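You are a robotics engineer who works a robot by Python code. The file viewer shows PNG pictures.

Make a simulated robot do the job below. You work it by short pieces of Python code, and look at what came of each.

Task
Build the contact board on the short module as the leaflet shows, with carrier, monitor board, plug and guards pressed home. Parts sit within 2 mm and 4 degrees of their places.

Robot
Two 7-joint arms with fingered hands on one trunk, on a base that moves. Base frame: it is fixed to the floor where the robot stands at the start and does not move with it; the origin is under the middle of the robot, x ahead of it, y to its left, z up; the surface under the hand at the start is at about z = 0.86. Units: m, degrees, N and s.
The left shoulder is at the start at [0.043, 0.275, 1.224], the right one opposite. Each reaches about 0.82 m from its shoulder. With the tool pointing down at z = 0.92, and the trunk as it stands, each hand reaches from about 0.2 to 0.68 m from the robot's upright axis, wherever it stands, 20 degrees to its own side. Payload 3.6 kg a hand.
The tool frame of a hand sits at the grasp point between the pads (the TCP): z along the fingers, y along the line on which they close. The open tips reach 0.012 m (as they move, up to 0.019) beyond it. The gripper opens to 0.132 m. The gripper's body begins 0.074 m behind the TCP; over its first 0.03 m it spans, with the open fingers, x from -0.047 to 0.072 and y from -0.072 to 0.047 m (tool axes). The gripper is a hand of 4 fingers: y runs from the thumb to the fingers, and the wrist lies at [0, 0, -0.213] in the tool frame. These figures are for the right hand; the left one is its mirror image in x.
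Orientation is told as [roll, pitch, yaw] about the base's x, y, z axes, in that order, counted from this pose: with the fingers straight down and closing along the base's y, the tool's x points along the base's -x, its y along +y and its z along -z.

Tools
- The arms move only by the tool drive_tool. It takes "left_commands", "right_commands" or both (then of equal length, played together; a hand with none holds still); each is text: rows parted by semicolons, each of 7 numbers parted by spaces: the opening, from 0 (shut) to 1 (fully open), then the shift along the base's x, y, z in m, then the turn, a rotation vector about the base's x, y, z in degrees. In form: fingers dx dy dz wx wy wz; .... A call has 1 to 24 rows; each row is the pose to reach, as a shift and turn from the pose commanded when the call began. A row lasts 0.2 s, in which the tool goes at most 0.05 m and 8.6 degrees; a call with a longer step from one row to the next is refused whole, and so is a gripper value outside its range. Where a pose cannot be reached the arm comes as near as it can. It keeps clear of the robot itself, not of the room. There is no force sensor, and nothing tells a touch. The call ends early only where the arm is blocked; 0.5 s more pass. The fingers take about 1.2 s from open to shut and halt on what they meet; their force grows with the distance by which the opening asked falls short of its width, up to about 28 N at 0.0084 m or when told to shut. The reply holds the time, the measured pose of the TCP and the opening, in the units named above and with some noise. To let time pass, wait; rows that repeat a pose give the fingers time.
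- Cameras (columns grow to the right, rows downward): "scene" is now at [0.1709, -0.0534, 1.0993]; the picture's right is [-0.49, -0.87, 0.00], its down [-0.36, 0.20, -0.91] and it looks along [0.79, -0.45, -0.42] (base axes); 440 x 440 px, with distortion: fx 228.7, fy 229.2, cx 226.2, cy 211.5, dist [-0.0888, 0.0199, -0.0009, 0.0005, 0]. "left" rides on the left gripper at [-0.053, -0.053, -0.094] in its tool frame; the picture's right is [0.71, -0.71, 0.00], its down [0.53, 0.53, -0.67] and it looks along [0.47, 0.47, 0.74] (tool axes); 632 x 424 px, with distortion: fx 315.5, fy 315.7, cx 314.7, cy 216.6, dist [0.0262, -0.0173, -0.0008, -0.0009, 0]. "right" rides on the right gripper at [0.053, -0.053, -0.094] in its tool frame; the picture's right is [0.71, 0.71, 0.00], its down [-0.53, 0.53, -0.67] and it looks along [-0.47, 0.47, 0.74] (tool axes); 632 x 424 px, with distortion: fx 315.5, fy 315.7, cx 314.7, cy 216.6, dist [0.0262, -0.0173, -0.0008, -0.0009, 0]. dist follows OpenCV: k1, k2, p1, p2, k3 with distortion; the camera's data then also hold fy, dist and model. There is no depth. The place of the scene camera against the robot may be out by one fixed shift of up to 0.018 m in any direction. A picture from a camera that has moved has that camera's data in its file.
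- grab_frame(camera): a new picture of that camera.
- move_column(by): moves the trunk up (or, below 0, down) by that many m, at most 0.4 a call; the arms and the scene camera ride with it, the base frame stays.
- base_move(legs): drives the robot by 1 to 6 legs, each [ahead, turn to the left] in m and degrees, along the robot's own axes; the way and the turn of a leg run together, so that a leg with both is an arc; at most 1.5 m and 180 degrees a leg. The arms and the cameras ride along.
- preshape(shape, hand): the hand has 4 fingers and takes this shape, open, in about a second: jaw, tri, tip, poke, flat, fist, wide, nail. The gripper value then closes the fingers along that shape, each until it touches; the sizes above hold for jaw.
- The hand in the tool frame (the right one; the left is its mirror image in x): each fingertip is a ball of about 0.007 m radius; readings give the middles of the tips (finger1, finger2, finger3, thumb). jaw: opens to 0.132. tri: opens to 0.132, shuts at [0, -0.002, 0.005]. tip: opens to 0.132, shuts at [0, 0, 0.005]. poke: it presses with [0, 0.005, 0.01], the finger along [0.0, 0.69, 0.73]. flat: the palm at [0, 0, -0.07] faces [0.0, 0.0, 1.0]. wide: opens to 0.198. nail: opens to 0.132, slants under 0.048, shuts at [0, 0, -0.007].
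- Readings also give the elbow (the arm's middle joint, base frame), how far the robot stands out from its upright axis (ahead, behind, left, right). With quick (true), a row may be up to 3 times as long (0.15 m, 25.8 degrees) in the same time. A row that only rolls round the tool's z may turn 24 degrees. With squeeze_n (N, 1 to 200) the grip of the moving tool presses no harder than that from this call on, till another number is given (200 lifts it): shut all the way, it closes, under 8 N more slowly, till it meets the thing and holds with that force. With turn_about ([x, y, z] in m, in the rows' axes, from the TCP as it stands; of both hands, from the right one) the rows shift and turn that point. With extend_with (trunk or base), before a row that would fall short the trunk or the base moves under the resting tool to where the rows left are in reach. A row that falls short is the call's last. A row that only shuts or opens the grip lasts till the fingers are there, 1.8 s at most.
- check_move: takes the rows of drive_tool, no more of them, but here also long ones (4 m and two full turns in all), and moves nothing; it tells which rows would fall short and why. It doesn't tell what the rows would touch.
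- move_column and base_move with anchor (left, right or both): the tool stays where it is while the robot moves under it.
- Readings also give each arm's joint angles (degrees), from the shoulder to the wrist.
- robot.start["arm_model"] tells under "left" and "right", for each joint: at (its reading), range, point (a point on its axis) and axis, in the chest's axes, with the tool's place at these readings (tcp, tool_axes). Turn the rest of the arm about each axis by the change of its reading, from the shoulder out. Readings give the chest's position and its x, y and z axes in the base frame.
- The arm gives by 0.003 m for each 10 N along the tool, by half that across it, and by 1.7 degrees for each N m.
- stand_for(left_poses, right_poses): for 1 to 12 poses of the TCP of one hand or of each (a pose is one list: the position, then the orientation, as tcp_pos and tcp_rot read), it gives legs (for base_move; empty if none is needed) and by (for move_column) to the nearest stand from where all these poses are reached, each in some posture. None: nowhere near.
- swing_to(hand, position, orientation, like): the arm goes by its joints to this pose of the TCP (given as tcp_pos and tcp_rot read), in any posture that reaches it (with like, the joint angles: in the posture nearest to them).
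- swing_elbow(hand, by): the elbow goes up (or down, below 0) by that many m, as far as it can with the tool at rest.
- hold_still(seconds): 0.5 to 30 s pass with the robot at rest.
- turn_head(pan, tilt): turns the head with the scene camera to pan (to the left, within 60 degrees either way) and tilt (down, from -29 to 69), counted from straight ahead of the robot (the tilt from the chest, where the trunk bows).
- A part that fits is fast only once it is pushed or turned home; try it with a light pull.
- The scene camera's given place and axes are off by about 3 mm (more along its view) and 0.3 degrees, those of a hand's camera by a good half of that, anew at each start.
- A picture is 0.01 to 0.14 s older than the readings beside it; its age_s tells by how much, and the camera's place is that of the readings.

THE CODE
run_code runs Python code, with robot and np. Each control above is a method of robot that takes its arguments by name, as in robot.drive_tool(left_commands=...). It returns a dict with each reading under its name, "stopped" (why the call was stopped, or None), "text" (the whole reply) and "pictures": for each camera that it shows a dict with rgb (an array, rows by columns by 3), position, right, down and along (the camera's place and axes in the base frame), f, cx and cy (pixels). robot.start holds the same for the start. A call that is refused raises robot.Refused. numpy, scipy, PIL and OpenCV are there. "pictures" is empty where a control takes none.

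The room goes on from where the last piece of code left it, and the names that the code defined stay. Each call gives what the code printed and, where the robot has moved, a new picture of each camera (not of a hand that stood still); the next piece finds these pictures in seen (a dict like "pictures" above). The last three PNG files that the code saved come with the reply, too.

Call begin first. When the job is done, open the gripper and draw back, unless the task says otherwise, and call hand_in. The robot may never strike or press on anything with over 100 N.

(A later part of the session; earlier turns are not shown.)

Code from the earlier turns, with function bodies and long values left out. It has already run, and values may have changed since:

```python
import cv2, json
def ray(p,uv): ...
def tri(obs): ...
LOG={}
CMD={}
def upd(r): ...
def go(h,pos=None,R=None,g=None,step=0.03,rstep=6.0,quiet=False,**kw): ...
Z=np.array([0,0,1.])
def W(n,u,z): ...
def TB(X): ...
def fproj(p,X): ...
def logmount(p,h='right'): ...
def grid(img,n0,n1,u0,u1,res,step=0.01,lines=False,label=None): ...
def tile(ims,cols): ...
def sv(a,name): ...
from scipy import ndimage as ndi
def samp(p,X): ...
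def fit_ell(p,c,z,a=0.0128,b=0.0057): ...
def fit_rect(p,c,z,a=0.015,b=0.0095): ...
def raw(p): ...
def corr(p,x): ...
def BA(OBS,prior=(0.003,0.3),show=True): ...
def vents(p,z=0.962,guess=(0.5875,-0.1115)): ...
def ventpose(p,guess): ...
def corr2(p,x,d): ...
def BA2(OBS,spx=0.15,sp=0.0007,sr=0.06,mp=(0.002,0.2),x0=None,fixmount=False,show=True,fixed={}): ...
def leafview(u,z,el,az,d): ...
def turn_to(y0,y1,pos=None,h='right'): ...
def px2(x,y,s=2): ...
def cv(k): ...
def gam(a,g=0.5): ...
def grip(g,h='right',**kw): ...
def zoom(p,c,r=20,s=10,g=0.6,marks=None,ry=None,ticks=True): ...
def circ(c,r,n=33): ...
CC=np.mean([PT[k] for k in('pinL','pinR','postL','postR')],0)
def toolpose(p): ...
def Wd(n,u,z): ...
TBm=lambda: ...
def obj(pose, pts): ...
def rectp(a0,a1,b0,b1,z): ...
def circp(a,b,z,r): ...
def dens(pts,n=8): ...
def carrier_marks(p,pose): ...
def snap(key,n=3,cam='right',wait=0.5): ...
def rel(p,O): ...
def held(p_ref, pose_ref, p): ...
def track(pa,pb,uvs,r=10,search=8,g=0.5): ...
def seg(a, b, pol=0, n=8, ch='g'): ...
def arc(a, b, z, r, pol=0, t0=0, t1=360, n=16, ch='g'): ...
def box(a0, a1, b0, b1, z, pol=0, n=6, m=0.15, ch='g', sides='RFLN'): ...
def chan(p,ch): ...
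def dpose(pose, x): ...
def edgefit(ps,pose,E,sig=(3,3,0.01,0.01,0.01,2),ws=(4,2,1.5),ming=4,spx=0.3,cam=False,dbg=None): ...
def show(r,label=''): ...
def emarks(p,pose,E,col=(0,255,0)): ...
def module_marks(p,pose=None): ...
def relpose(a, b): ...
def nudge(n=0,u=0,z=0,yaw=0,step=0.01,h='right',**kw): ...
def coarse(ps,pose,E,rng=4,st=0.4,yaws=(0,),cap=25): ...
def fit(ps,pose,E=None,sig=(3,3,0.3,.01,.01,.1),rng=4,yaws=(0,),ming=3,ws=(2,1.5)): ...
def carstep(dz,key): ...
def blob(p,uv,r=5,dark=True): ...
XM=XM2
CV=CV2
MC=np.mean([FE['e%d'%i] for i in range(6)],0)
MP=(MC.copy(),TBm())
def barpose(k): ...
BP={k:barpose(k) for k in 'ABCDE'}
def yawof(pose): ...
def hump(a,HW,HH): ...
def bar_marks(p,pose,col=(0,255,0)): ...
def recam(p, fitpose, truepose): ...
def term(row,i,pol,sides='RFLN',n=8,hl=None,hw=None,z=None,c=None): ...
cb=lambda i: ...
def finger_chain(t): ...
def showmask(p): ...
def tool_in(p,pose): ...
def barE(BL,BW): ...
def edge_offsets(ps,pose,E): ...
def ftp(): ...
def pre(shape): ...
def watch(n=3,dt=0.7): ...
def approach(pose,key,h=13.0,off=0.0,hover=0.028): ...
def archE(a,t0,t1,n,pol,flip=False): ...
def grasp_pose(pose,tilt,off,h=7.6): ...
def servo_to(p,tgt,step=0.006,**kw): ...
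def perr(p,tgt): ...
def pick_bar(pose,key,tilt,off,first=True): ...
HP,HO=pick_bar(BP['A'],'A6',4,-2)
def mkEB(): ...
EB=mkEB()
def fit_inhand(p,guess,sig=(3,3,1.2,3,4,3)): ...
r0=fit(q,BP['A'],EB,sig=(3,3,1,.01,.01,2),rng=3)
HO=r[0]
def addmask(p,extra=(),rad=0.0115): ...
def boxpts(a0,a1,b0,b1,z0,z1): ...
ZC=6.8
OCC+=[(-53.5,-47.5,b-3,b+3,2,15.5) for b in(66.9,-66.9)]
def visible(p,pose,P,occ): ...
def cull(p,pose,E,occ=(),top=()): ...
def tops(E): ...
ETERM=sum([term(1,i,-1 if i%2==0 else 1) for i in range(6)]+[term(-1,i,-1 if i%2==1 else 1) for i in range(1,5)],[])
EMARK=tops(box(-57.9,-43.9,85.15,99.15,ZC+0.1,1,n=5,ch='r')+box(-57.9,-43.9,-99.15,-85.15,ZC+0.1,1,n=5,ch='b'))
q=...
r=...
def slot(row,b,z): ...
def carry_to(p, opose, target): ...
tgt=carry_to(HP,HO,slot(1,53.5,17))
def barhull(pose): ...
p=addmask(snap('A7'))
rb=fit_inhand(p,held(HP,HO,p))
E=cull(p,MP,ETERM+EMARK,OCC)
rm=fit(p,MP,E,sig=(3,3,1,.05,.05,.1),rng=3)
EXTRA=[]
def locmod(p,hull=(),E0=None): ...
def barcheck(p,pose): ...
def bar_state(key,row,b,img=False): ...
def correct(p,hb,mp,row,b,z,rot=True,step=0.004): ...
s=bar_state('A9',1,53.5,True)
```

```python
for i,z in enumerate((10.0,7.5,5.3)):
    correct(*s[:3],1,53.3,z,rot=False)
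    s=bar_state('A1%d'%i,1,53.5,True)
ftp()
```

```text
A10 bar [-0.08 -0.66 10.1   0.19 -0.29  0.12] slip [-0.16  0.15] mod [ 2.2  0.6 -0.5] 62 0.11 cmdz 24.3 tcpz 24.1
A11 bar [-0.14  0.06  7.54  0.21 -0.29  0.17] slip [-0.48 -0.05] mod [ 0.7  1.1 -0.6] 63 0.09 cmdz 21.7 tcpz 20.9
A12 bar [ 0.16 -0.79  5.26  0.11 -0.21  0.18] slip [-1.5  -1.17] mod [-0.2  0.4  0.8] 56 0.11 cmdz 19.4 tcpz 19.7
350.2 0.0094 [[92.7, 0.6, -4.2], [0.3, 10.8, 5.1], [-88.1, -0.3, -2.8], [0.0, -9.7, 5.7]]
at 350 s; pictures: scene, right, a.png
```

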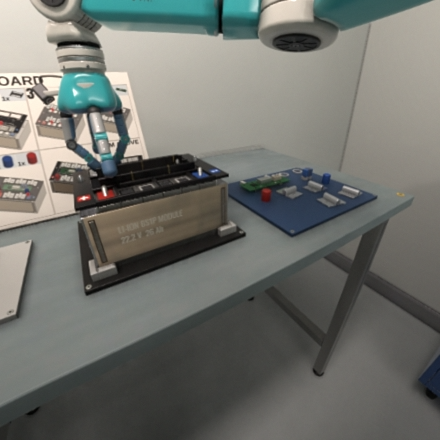

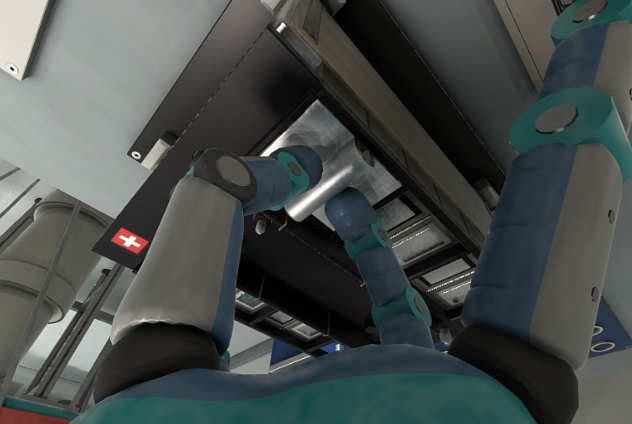

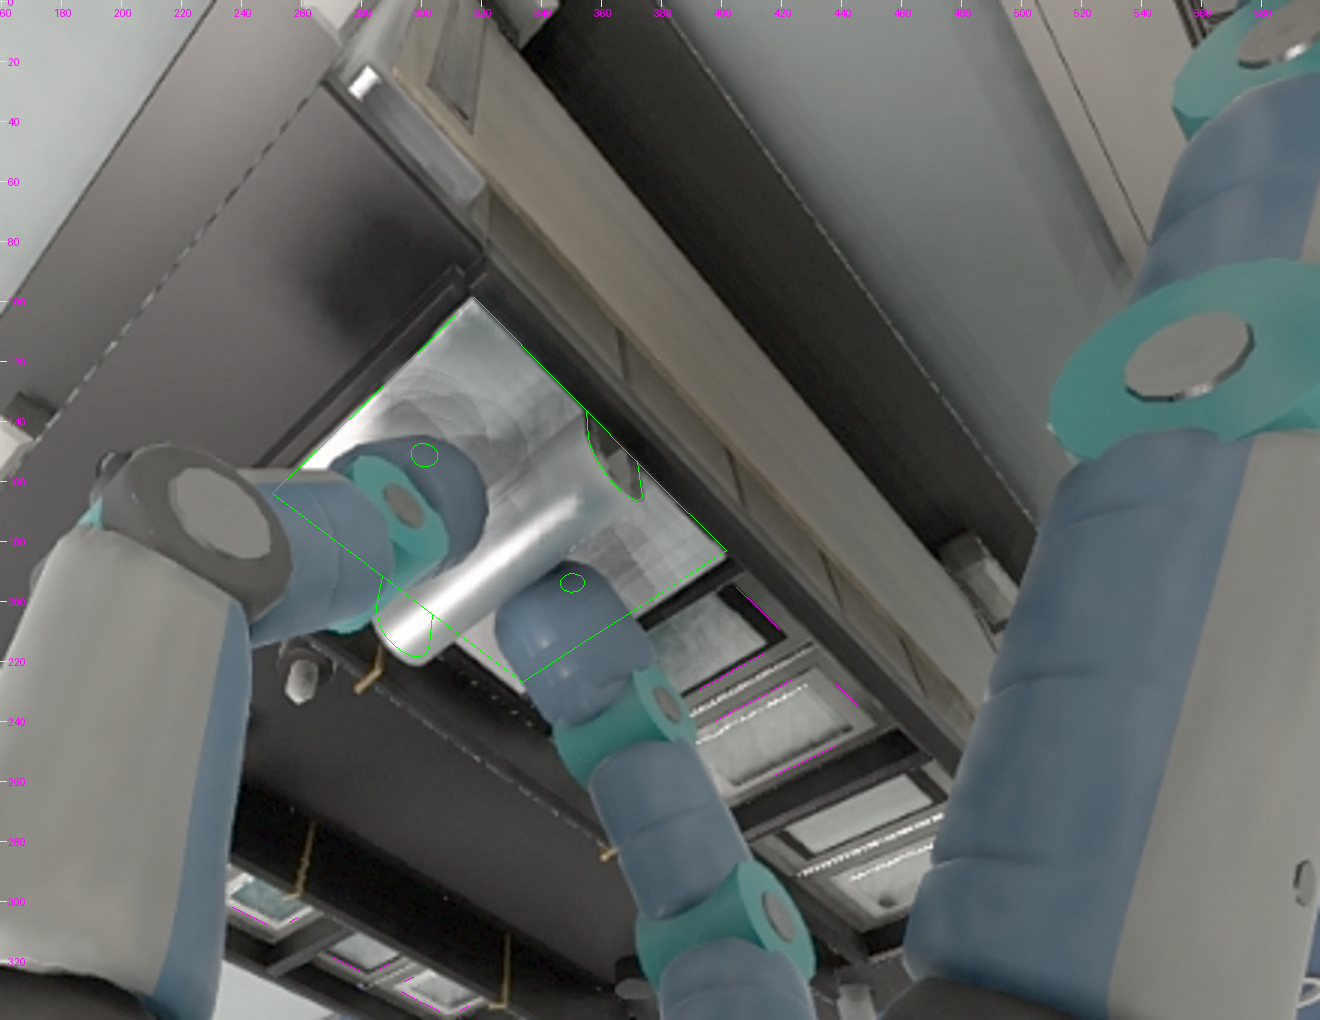

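```python
ims=[]
for k,(row,i) in [('M0',(-1,1)),('M0',(-1,3)),('M45',(-1,1)),('M225',(-1,3)),('M180',(1,4)),('M90',(-1,3)),('M0',(-1,0)),('M270',(-1,5))]:
    p=cv(k); c=fproj(p,obj(MP,(row*50.5,cb(i),1)))[0]
    L=[(fproj(p,obj(MP,dens(rectp(row*50.5-14.85,row*50.5+14.85,cb(i)-9.35,cb(i)+9.35,0.3)))),(255,0,255))]
    ims.append(zoom(p,c,34,5,0.8,L,ticks=False))
sv(tile(ims,4),'a.png')
for z in (0.5,1,1.5,2,2.5,3,4):
    out=[]
    for hl,hw in[(12,7),(12,7.5),(12.5,7.5),(12.5,7)]:
        E=sum([term(1,i,1,hl=hl,hw=hw,z=z) for i in(0,2,4)]+[term(-1,i,1,hl=hl,hw=hw,z=z) for i in(1,3)],[])
        r=edgefit([(cv(k),E) for k in ['M135','M45','M225','MT1','MT2','M0','M270','M180','M90']],MP,None,sig=(.1,.1,.001,.001,.001,.01),ws=(2,)); out.append((r[1]['n'],round(r[1]['med'],2)))
    print(z,out)
```

```text
0.5 [(1351, np.float64(0.56)), (1352, np.float64(0.28)), (1344, np.float64(0.28)), (1343, np.float64(0.73))]
1 [(1352, np.float64(0.47)), (1353, np.float64(0.21)), (1334, np.float64(0.36)), (1333, np.float64(0.73))]
1.5 [(1351, np.float64(0.46)), (1353, np.float64(0.37)), (1318, np.float64(0.49)), (1317, np.float64(0.69))]
2 [(1323, np.float64(0.58)), (1351, np.float64(0.59)), (1299, np.float64(0.74)), (1276, np.float64(0.76))]
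2.5 [(1248, np.float64(0.73)), (1343, np.float64(0.85)), (1271, np.float64(0.88)), (1170, np.float64(0.78))]
3 [(1155, np.float64(0.87)), (1227, np.float64(0.96)), (1109, np.float64(0.99)), (1041, np.float64(0.91))]
4 [(899, np.float64(0.95)), (861, np.float64(0.87)), (848, np.float64(0.83)), (881, np.float64(0.93))]
at 350 s; pictures: a.png
```

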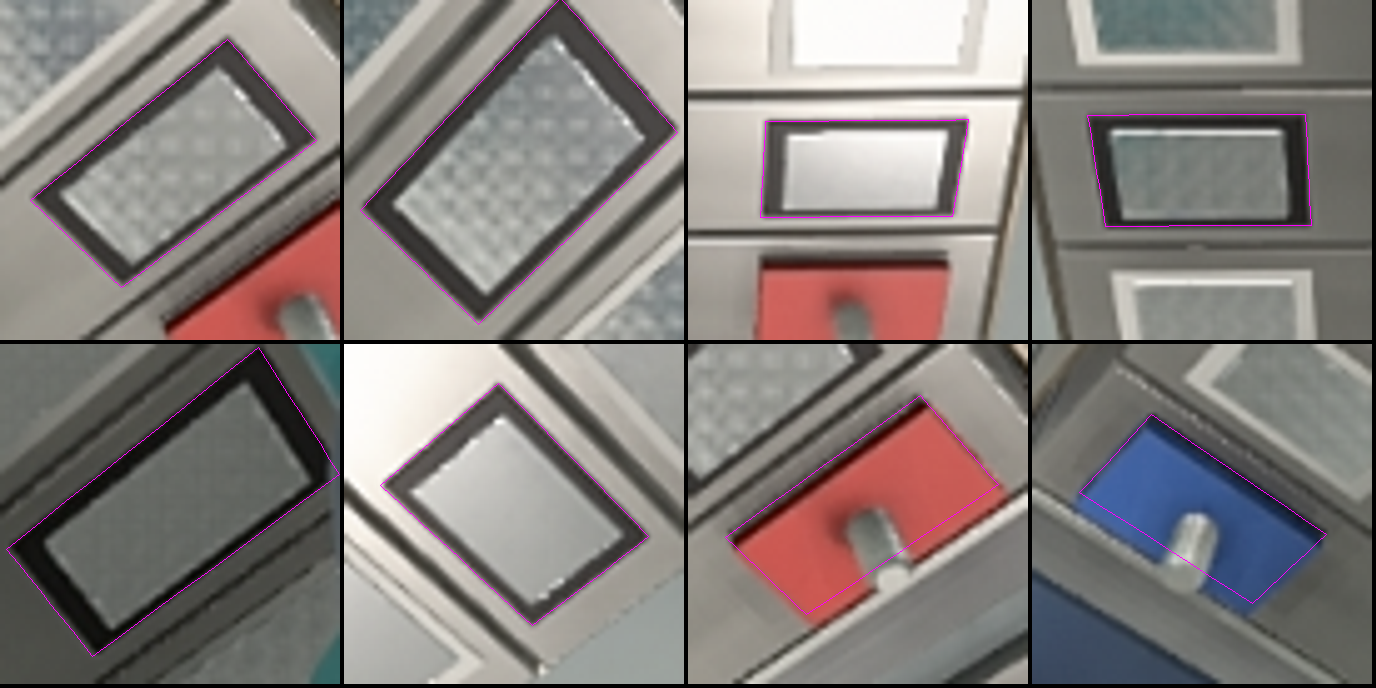

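```python
CC=CC+Z*0.0006; CP0=(CC.copy(),TBm())
ims=[zoom(cv('CT1'),(263,95),30,7,0.6),zoom(cv('CT1'),(421,95),30,7,0.6),zoom(cv('C45'),(235,215),30,7,0.6),zoom(cv('C45'),(195,50),30,7,0.6),zoom(cv('C45'),(435,50),30,7,0.6),zoom(cv('C180'),(215,165),30,7,0.6)]
sv(tile(ims,3),'a.png')
p=CV['S45']; sv(zoom(p,(325,235),130,5,0.45,ry=100),'b.png')
```

```text
at 350 s; pictures: a.png, b.png
```

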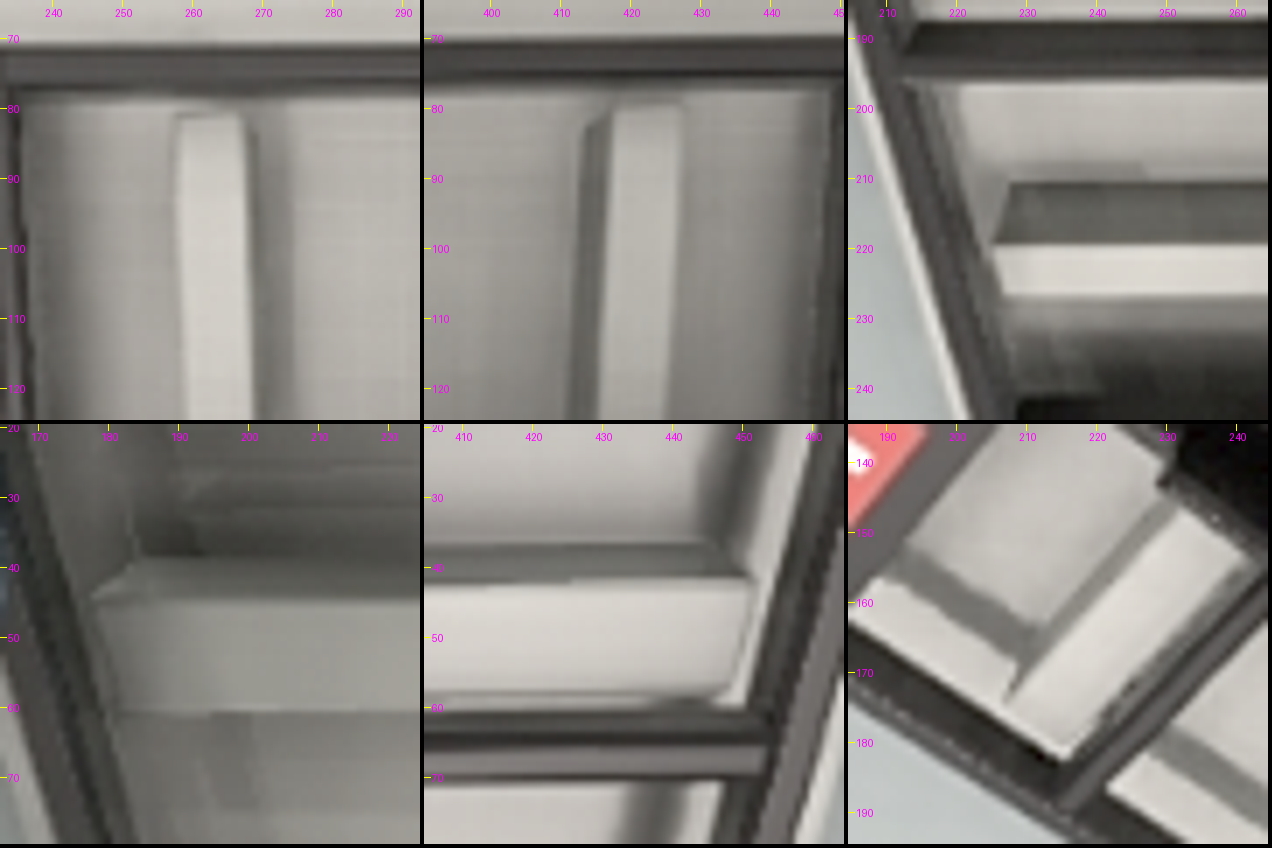

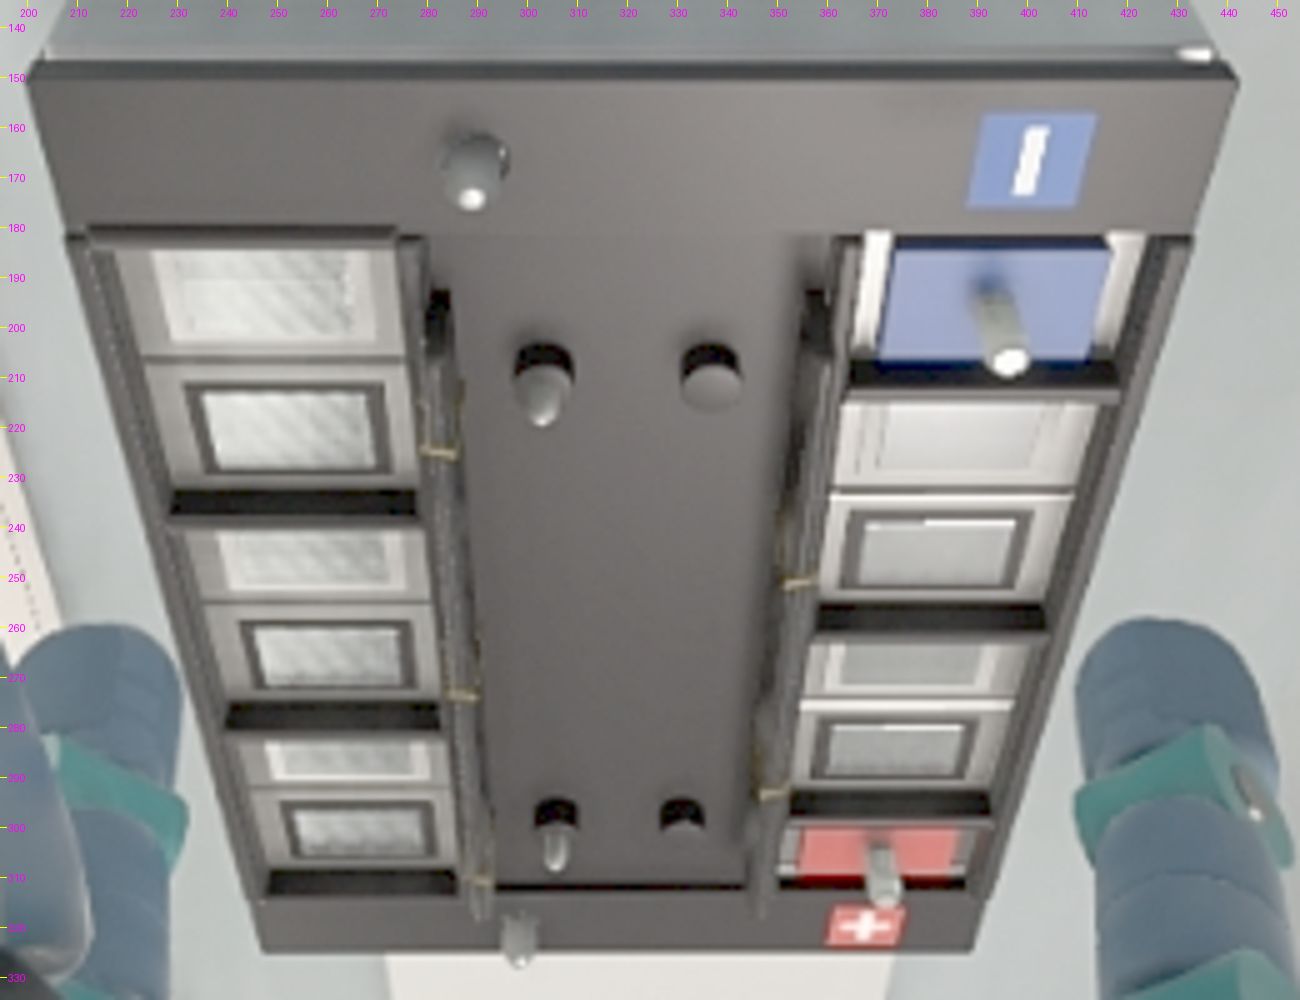

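```python
for a,b in [((257.7,80.7),(226.8,226.7)),((267.3,80.7),(225.5,219.4)),((417.3,79.3),(181,60.6)),((427.3,79.3),(177.5,44.5))]:
    X,e=tri([(cv('CT1'),a),(cv('C45'),b)]); print('rail',(TB(X-CC)*1000).round(1),np.round(e,1))
X,e=tri([(cv('CT1'),px2(454,478)),(cv('C45'),px2(757,512))]); print('plus',(TB(X-CC)*1000).round(1))
X,e=tri([(cv('CT1'),px2(443,298)),(cv('C45'),px2(585,512))]); print('hole',(TB(X-CC)*1000).round(1))
def onplane(p,uv,pose,axis,val):
    d=pose[1].T@ray(p,uv)[0]; o=pose[1].T@(p['position']-pose[0])*1000; return (o+d*(val-o[axis])/d[axis]).round(1)
p=CV['S45']
for nm,b,rows,col in [('back -26.75',-26.75,(232.5,237.7,240.2),252),('back 26.75',26.75,(275,280.3,282.4),262),('front 0',0,(255.3,260.8,263),380)]:
    print(nm,onplane(p,(col,rows[0]),MP,1,b-1.6),onplane(p,(col,rows[1]),MP,1,b-0.9),onplane(p,(col,rows[2]),MP,1,b+0.9))
p=cv('C45'); print('on stand',onplane(p,(245,187.5),CP0,1,26.75-1.6),onplane(p,(245,192.8),CP0,1,26.75-0.9),onplane(p,(245,195.5),CP0,1,26.75+0.9))
p=CV['S45']; print('side plate end',onplane(p,(320,146.5),MP,1,-104),onplane(p,(320,150.3),MP,1,-104),onplane(p,(320,325),MP,1,104))
```

```text
rail [69.  63.7 -5.8] [0. 0.]
rail [69.  56.7 -6.5] [0.3 0.2]
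rail [ 69.7 -55.4  -6.6] [0.2 0.3]
rail [ 69.5 -62.9  -6.9] [0.  0.1]
plus [-51.4  92.9  -1. ]
hole [19.7 92.8 -1.3]
back -26.75 [ 52.5 -28.3   1.2] [ 51.8 -27.7   6.2] [ 51.9 -25.8   7.1]
back 26.75 [50.6 25.1  1. ] [50.  25.8  6.2] [50.1 27.7  7.2]
front 0 [-51.   -1.6   1.1] [-50.3  -0.9   6.5] [-50.4   0.9   7.3]
on stand [48.7 25.1 -4.5] [48.  25.9  0.6] [48.2 27.6  1.3]
side plate end [   0.4 -104.     2.4] [   0.5 -104.     6.9] [ -2.1 104.    5. ]
at 350 s; pictures: none, as the robot has not moved
```

```python
ZC=6.2
OCC=[(-31,31,-82,82,0,7.4),(24,28,-71,71,0,ZC+12.8),(-28,-24,-71,71,0,ZC+12.8),(70,75,-82,82,0,7.4),(-75,-70,-82,82,0,7.4),(-75,75,78.5,104,0,7.4),(-75,75,-104,-78.5,0,7.4)]
OCC+=[(30,71,b-1.8,b+1.8,0,7.4) for b in(26.75,-26.75)]+[(-71,-30,b-1.8,b+1.8,0,7.4) for b in(0,53.5,-53.5)]
OCC+=[(-53.5,-47.5,b-3,b+3,2,15.5) for b in(66.9,-66.9)]
EMARK=tops(box(-57.9,-43.9,85.15,99.15,ZC+0.1,1,n=5,ch='r')+box(-57.9,-43.9,-99.15,-85.15,ZC+0.1,1,n=5,ch='b'))
def win_marks(p,mp,row,b,z=7.2,col=(255,255,0)): return [(fproj(p,obj(mp,dens(rectp(row*50.5-20.3,row*50.5+20.3,b-25.85,b+25.85,z)))),col)]
pa=s[0]
nudge(0.8,0.3,0)
s=bar_state('A13',1,53.5); p=s[0]
sv(tile([zoom(pa,(330,165),85,4,0.55,None),zoom(p,(330,165),85,4,0.55,None),zoom(p,(330,165),85,4,0.55,win_marks(p,s[2],1,53.5)+bar_marks(p,s[1]))],2),'a.png')
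```

```text
A13 bar [ 0.67 -0.61  5.42  0.14 -0.23  0.16] slip [-0.53 -0.96] mod [1.5 1.7 0.7] 56 0.1 cmdz 19.4 tcpz 21.0
at 351 s; pictures: scene, a.png
```

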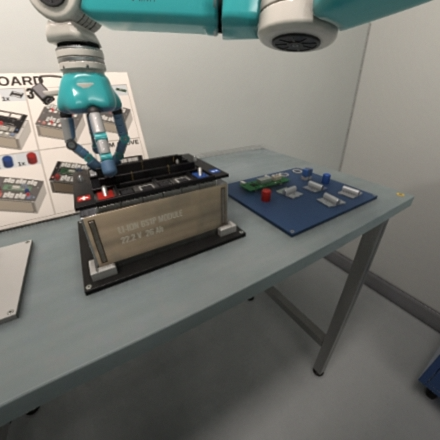

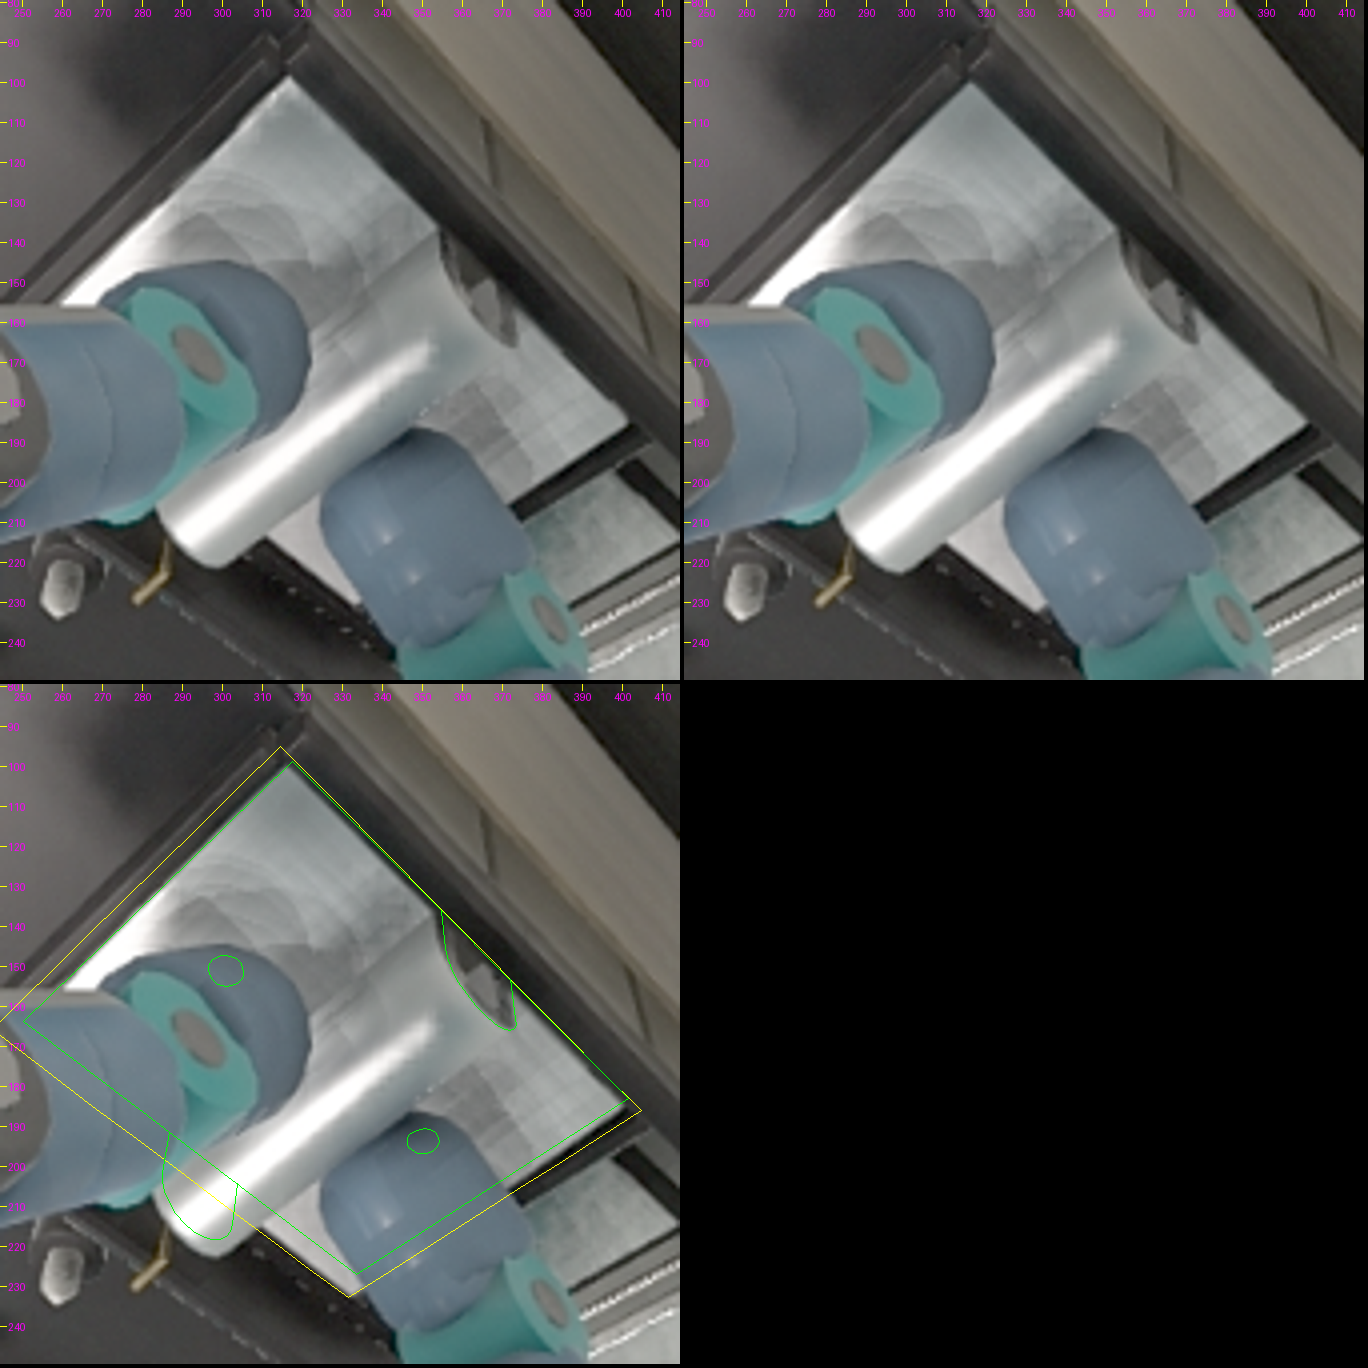

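```python
nudge(-0.3,0.3,0)
grip(0.14); upd(robot.hold_still(seconds=0.7)); ftp()
p1=snap('A14',2)
nudge(0,0,25,step=0.008)
p=snap('A15'); rm,E=locmod(p,barhull(slot(1,53.5,5))); print(rm[1]['x'].round(2),rm[1]['n'],rm[1]['med'])
g=(obj(rm[0],(50.5,53.5,3.2))[0],rm[0][1])
sv(tile([zoom(p1,(330,165),85,4,0.55,None),zoom(p,(325,130),85,4,0.55,win_marks(p,rm[0],1,53.5)+bar_marks(p,g))],2),'a.png')
```

```text
grip 0.14 t 352.8 w 0.0179 [[0.0938, 0.0001, -0.0072], [-0.0005, 0.0143, 0.0046], [-0.0955, -0.0006, -0.0082], [-0.0002, -0.016, 0.0048]]
353.5 0.0183 [[92.8, 0.2, -7.2], [0.0, 15.8, 4.4], [-96.7, -0.1, -8.6], [-0.2, -16.0, 4.8]]
[0.84 1.01 0.09 0.04 0.01 0.09] 123 0.10652857946418158
at 356 s; pictures: scene, right, a.png
```

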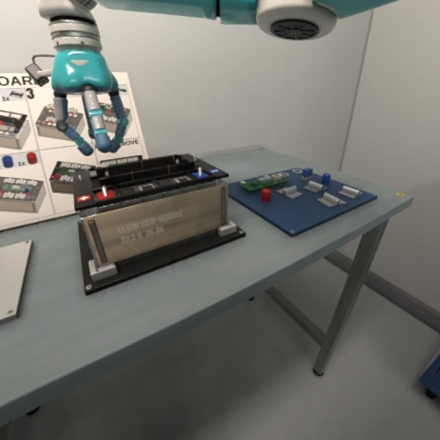

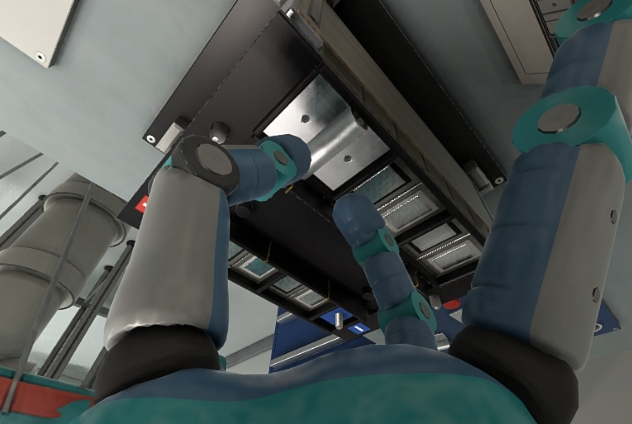

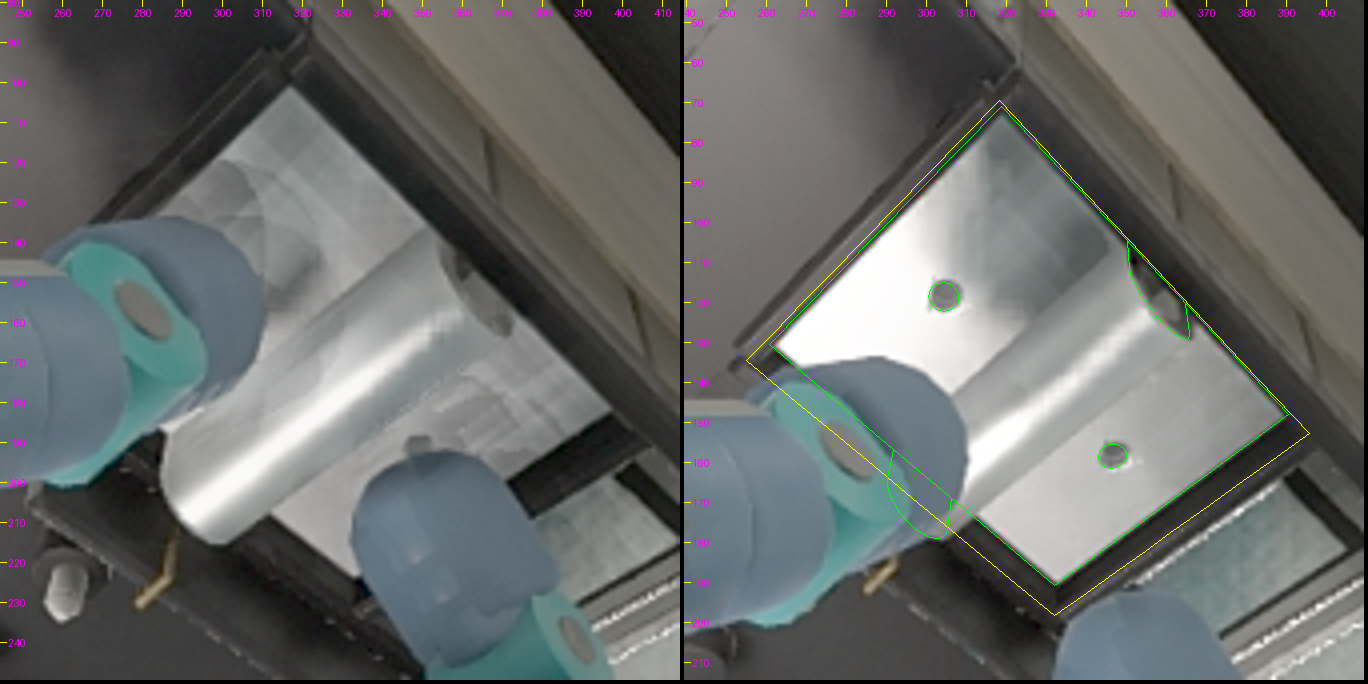

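```python
def placed(row,b):
    o=np.array([row*50.5,b,3.2])
    for e in [arc(0,14.4,0,1.7,-1,n=8),arc(0,-14.4,0,1.7,-1,n=8),seg((-17,-24.45,0),(17,-24.45,0),1,10),seg((-18.95,22,0),(-18.95,13,0),1,5),seg((-18.95,-13,0),(-18.95,-22,0),1,5)]:
        EXTRA.append(dict(e,P=e['P']+o))
    OCC.append((o[0]-19.5,o[0]+19.5,b-25,b+25,1,3.1)); OCC.append((o[0]-19.5,o[0]+19.5,b-5.5,b+5.5,1,15.2))
placed(1,53.5)
RG,e=tri([(cv(k),px2(*c)) for k,c in dict(TT1=(446,239),TA135=(426,414),TA45=(668,538),TA0=(914,406),TB90=(404,337),TB180=(483,58)).items()]); print(TB(RG)*1000,np.round(e,1))
BG,e=tri([(cv(k),px2(*c)) for k,c in dict(TT1=(931,248),TB180=(861,444),TB270=(518,452),TA135=(947,422)).items()]); print(TB(BG)*1000,np.round(e,1))
def lift_to(z): go('right',np.r_[CMD['right'][0][:2],z],step=0.025,quiet=True)
def pick_bar(pose,key,tilt,off):
    t,R=grasp_pose(pose,tilt,off)
    grip(0.14,squeeze_n=200)
    go('right',np.r_[t[:2],CMD['right'][0][2]],R,step=0.04,quiet=True)
    go('right',t+Z*0.05,step=0.035,quiet=True)
    go('right',t+Z*0.016,R,step=0.017,quiet=True)
    p=addmask(snap(key+'_h')); r=fit(p,pose,EB,sig=(3,3,1,.01,.01,2),rng=3,yaws=(-2,0,2)); show(r); assert r[1]['med']<0.3 and r[1]['n']>40
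    servo_to(p,grasp_pose(r[0],tilt,off))
    p=addmask(snap(key+'_g')); r=fit(p,r[0],EB,sig=(3,3,1,.01,.01,2),rng=2); e=perr(p,grasp_pose(r[0],tilt,off)); print('err',e)
    if abs(e[2])>0.7 or np.abs(e[:2]).max()>1.5:
        servo_to(p,grasp_pose(r[0],tilt,off))
        p=addmask(snap(key+'_g')); r=fit(p,r[0],EB,sig=(3,3,1,.01,.01,2),rng=2); print('err',perr(p,grasp_pose(r[0],tilt,off)))
    grip(0.0,squeeze_n=2.5); upd(robot.hold_still(seconds=1.5)); ftp()
    nudge(0,0,24,step=0.008)
    p1=addmask(snap(key+'_l')); r1=fit_inhand(p1,held(p,r[0],p1)); show(r1,'in hand'); ftp()
    sv(tile([zoom(p,(320,165),85,4,0.8,bar_marks(p,r[0])),zoom(p1,(320,165),85,4,0.8,bar_marks(p1,r1[0]))],2),'a.png')
    return p1,r1[0]
lift_to(1.035)
HP,HO=pick_bar(BP['B'],'B1',4,-2)
```

```text
[ 564.8755 -362.8136  889.3167] [0.7 0.9 0.7 0.3 0.4 1.3]
[ 560.524  -563.23    889.0614] [1.9 0.2 0.6 2.3]
grip 0.14 t 356.8 w 0.0183 [[0.0928, 0.0002, -0.0072], [0.0, 0.0158, 0.0044], [-0.0967, -0.0001, -0.0086], [-0.0002, -0.016, 0.0048]]
 x [-0.72  0.24  0.92  0.    0.    0.07] n 72 med 0.10 {0: (-0.05, 8), 1: (0.05, 8), 2: (-0.1, 10), 3: (-0.0, 9), 5: (-0.05, 6), 6: (0.15, 10), 7: (0.15, 10), 8: (0.2, 7), 9: (0.2, 4)}
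err [ 0.91  0.52 -0.23 -0.27  0.19  0.24]
grip 0.0 t 364.5 w 0.0073 [[0.0895, 0.0002, -0.0024], [0.0001, 0.0109, 0.0052], [-0.0911, -0.0003, -0.0051], [0.0006, -0.0097, 0.0055]]
366.0 0.0066 [[87.7, 0.4, -3.0], [0.1, 10.9, 5.2], [-88.1, -0.6, -2.7], [0.6, -9.7, 5.5]]
in hand x [0.96 0.22 1.07 0.98 2.29 0.07] n 42 med 0.06 {0: (-0.06, 8), 1: (-0.01, 8), 2: (-0.01, 6), 3: (0.01, 5), 5: (-0.05, 5), 8: (0.35, 3), 9: (0.04, 7)}
367.7 0.0066 [[87.7, 0.4, -3.0], [0.1, 10.9, 5.2], [-88.1, -0.6, -2.7], [0.6, -9.7, 5.5]]
at 368 s; pictures: scene, right, a.png
```

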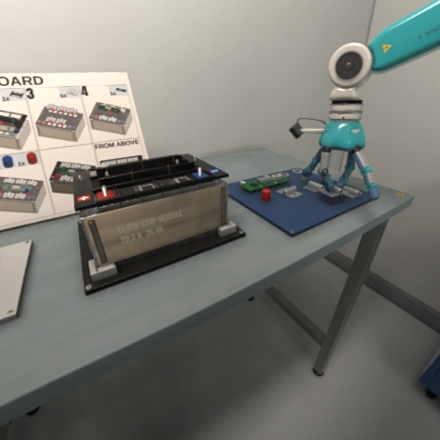

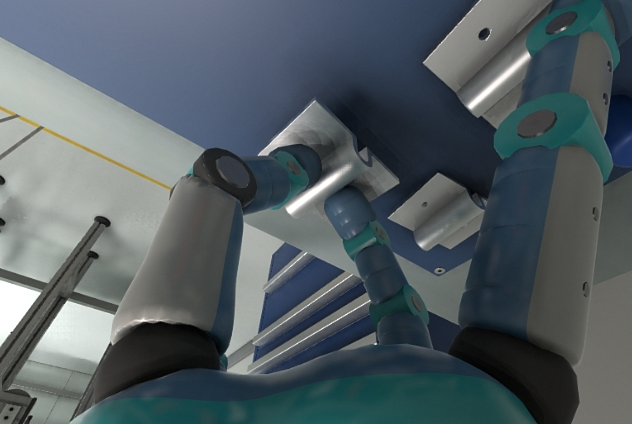

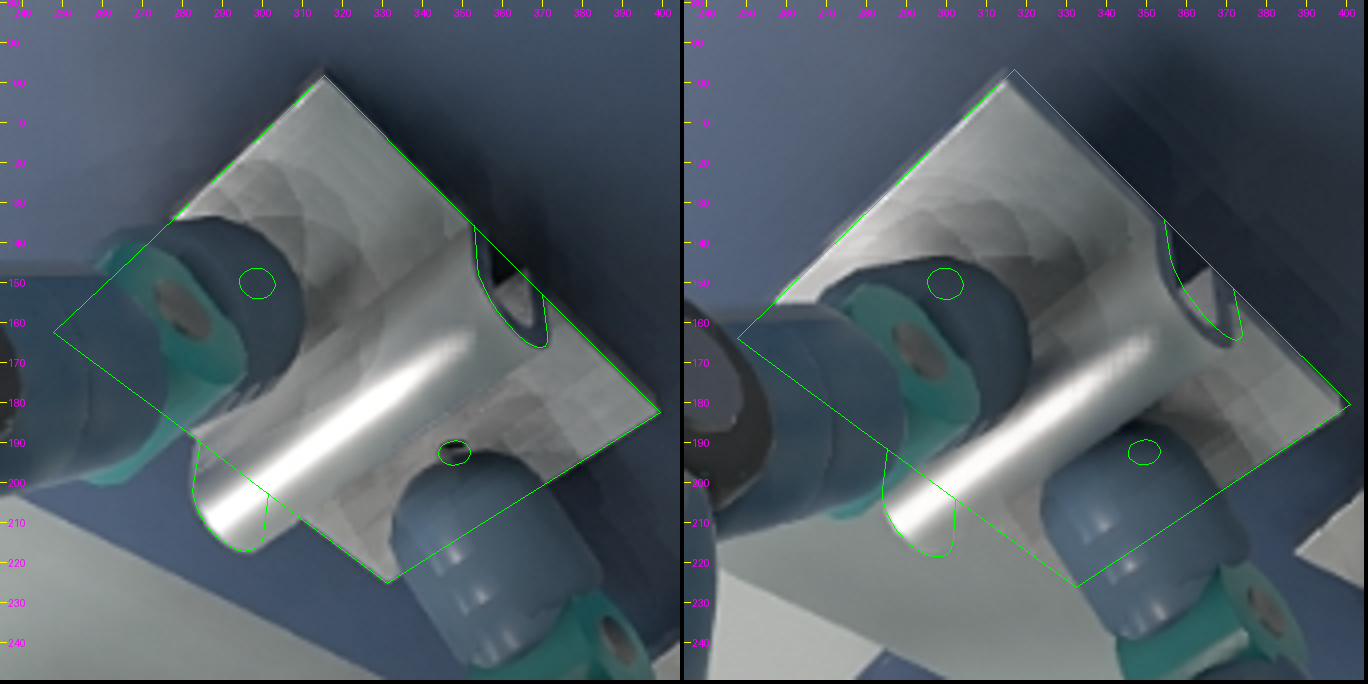

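```python
def gradat(p,m,ch='g'):
    q=np.array([m[3]+m[2]*0.8,m[3]-m[2]*0.8]); v=ndi.map_coordinates(chan(p,ch),[q[:,1],q[:,0]],order=1); return abs(v[0]-v[1])/1.6
def fit_inhand(p,guess,sig=(3,3,1.2,3,4,3),E=None):
    E=E or EB; best=None; starts=[guess]
    for ty in (0,-3,3):
        for yw in (0,-2.5,2.5): starts.append(coarse(p,dpose(guess,[0,0,0,0,ty,yw]),E,2.4,0.3)[0])
    for g in starts:
        r=edgefit(p,g,E,sig=sig,ws=(3,2,1.2),ming=2.5)
        if r is None: continue
        cur=r[0]; res=np.array([(fproj(p,obj(cur,m[1]))[0]-m[3])@m[2] for m in r[1]['M']]); gs=np.array([gradat(p,m) for m in r[1]['M']])
        sc=(np.exp(-(res/0.35)**2)*np.minimum(gs,30)).sum()
        if best is None or sc>best[0]: best=(sc,r)
    r=best[1]; r[1]['x']=relpose(r[0],guess); r[1]['score']=best[0]
    return r
q=addmask(corr(LOG['B1_g'],XM)); r0=fit(q,BP['B'],EB,sig=(3,3,1,.01,.01,2),rng=3)
r=fit_inhand(HP,held(q,r0[0],HP)); show(r); ra=r
nudge(0,0,20,step=0.02); go('right',W(0.535,-0.395,CMD['right'][0][2]),step=0.03,quiet=True)
p=addmask(snap('B2')); r=fit_inhand(p,held(q,r0[0],p)); show(r)
sv(tile([zoom(HP,(320,165),85,4,0.8,bar_marks(HP,ra[0])),zoom(p,(320,165),85,4,0.8,bar_marks(p,r[0]))],2),'a.png')
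```

```text
x [-0.34 -0.34 -0.34 -0.09  0.53  0.52] n 46 med 0.14 {0: (0.01, 8), 1: (-0.03, 8), 2: (0.08, 6), 3: (-0.0, 5), 5: (0.09, 5), 8: (-0.03, 7), 9: (-0.28, 7)}
 x [ 1.16  0.55  1.52  1.54  1.55 -0.1 ] n 44 med 0.11 {0: (0.02, 8), 1: (0.15, 8), 2: (-0.07, 6), 3: (-0.03, 5), 5: (0.16, 6), 8: (-0.51, 4), 9: (0.0, 7)}
at 370 s; pictures: scene, right, a.png
```

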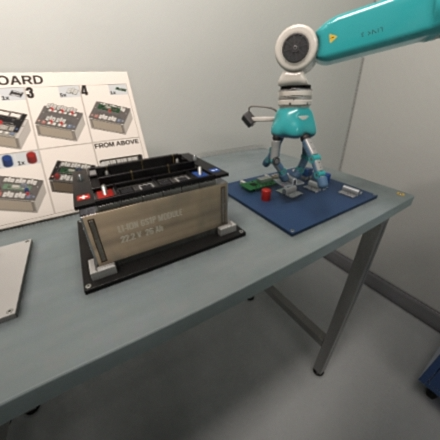

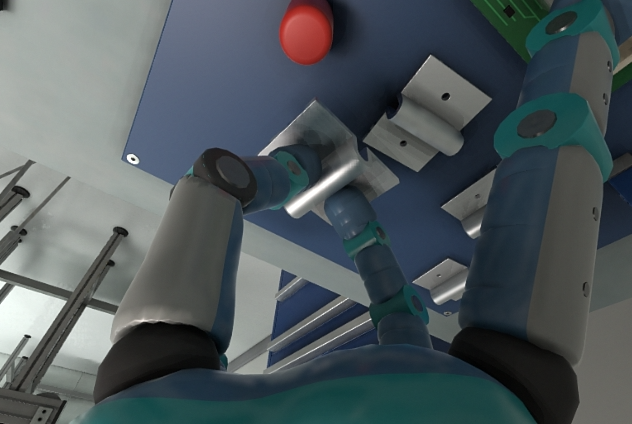

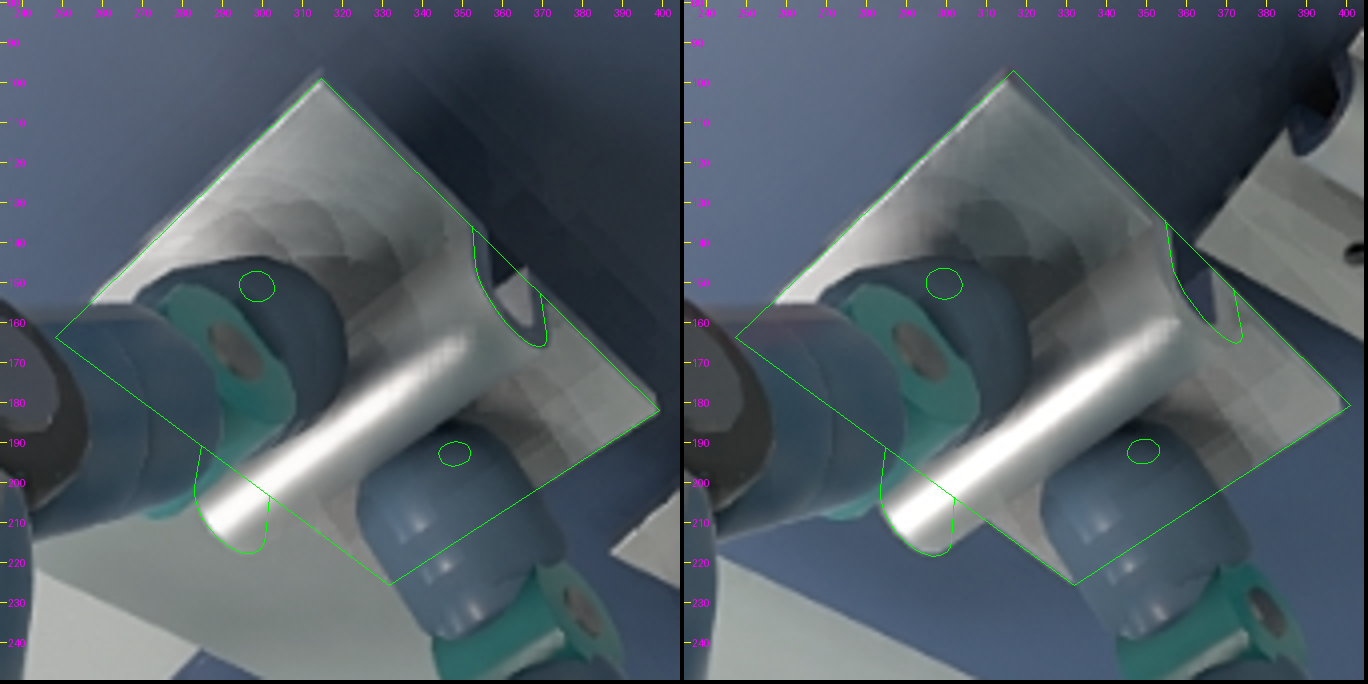

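```python
HO=ra[0]
def hover_bar(key,row,b,bias=(0.35,0.2)):
    lift_to(1.03)
    go('right',*carry_to(HP,HO,slot(row,b,53)),step=0.03,quiet=True)
    go('right',*carry_to(HP,HO,slot(row,b,18)),step=0.012,quiet=True)
    s=bar_state(key+'a',row,b)
    for i,z in enumerate((13,11,10.5,10.2)):
        p,hb,mp,e=s; err=e[:2]-bias
        if i>=2 and np.abs(err).max()<0.4: break
        g=1.0 if i==0 else 0.7
        tgt=(obj(mp,(row*50.5+e[0]-g*err[0],b+e[1]-g*err[1],z))[0],mp[1] if i==0 else hb[1])
        servo_to(p,carry_to(p,hb,tgt),step=0.004)
        s=bar_state(key+'b%d'%i,row,b,True)
    return s
def lower_bar(key,row,b,s):
    for i,z in enumerate((7.5,5.5,4.0)):
        nudge(0,0,z-s[3][2],step=0.003); s=bar_state(key+'c%d'%i,row,b)
        p=s[0]; c=barcheck(p,s[1])
        if c is not None and np.hypot(*c)>1.3: print('slip, stop'); break
    ftp()
    sv(zoom(p,(330,165),85,4,0.55,win_marks(p,s[2],row,b)+bar_marks(p,s[1])),'b.png')
    return s
def release_bar(key,row,b):
    grip(0.13); upd(robot.hold_still(seconds=0.7))
    nudge(0,0,27,step=0.008)
    p=snap(key+'r'); rm,E=locmod(p,barhull(slot(row,b,5))); print(rm[1]['x'].round(2),rm[1]['n'],rm[1]['med'])
    g=(obj(rm[0],(row*50.5,b,3.2))[0],rm[0][1]); addmask(p)
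    r=edgefit(p,g,[EB[i] for i in(3,4,5,6,7,8,9)],sig=(1,1,1,2,2,1),ws=(3,2)); print('bar off nominal',relpose(r[0],g),r[1]['med'])
    sv(zoom(p,(325,130),85,4,0.55,win_marks(p,rm[0],row,b)+bar_marks(p,g)),'c.png')
s=hover_bar('B3',1,0)
s=lower_bar('B3',1,0,s)
```

```text
B3a bar [-1.59 -0.24 16.85  0.09  0.23 -0.15] slip [0.03 0.14] mod [1.1 0.1 0.5] 114 0.28 cmdz 31.3 tcpz 30.5
B3b0 bar [-0.09  0.92 12.77 -0.24 -0.17 -0.07] slip [-0.01  0.15] mod [1.6 0.6 0.1] 96 0.29 cmdz 27.5 tcpz 26.4
B3b1 bar [ 0.87 -0.24 12.23 -0.21 -0.16 -0.13] slip [-0.01  0.1 ] mod [1.6 0.1 0.6] 99 0.34 cmdz 25.7 tcpz 25.8
B3b2 bar [-0.5   0.03 10.29 -0.25 -0.19 -0.07] slip [-0.04  0.03] mod [ 0.5  0.8 -0.4] 93 0.21 cmdz 24.0 tcpz 24.7
B3b3 bar [ 0.32  0.21  9.27 -0.35 -0.21  0.06] slip [-0.13  0.07] mod [ 1.3  0.3 -0.8] 85 0.19 cmdz 23.9 tcpz 23.3
B3c0 bar [ 0.54  0.06  8.82 -0.15 -0.19 -0.05] slip [-0.63 -0.31] mod [1.4 0.5 0.2] 89 0.29 cmdz 22.1 tcpz 22.6
B3c1 bar [ 0.27  0.48  8.08 -0.03 -0.34 -0.1 ] slip [-1.05 -1.3 ] mod [2.2 0.  0.4] 87 0.28 cmdz 18.8 tcpz 20.9
slip, stop
381.8 0.0083 [[87.7, 0.4, -3.0], [0.2, 11.6, 4.9], [-88.1, -0.6, -2.7], [0.6, -9.7, 5.5]]
at 382 s; pictures: scene, right, a.png, b.png
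```

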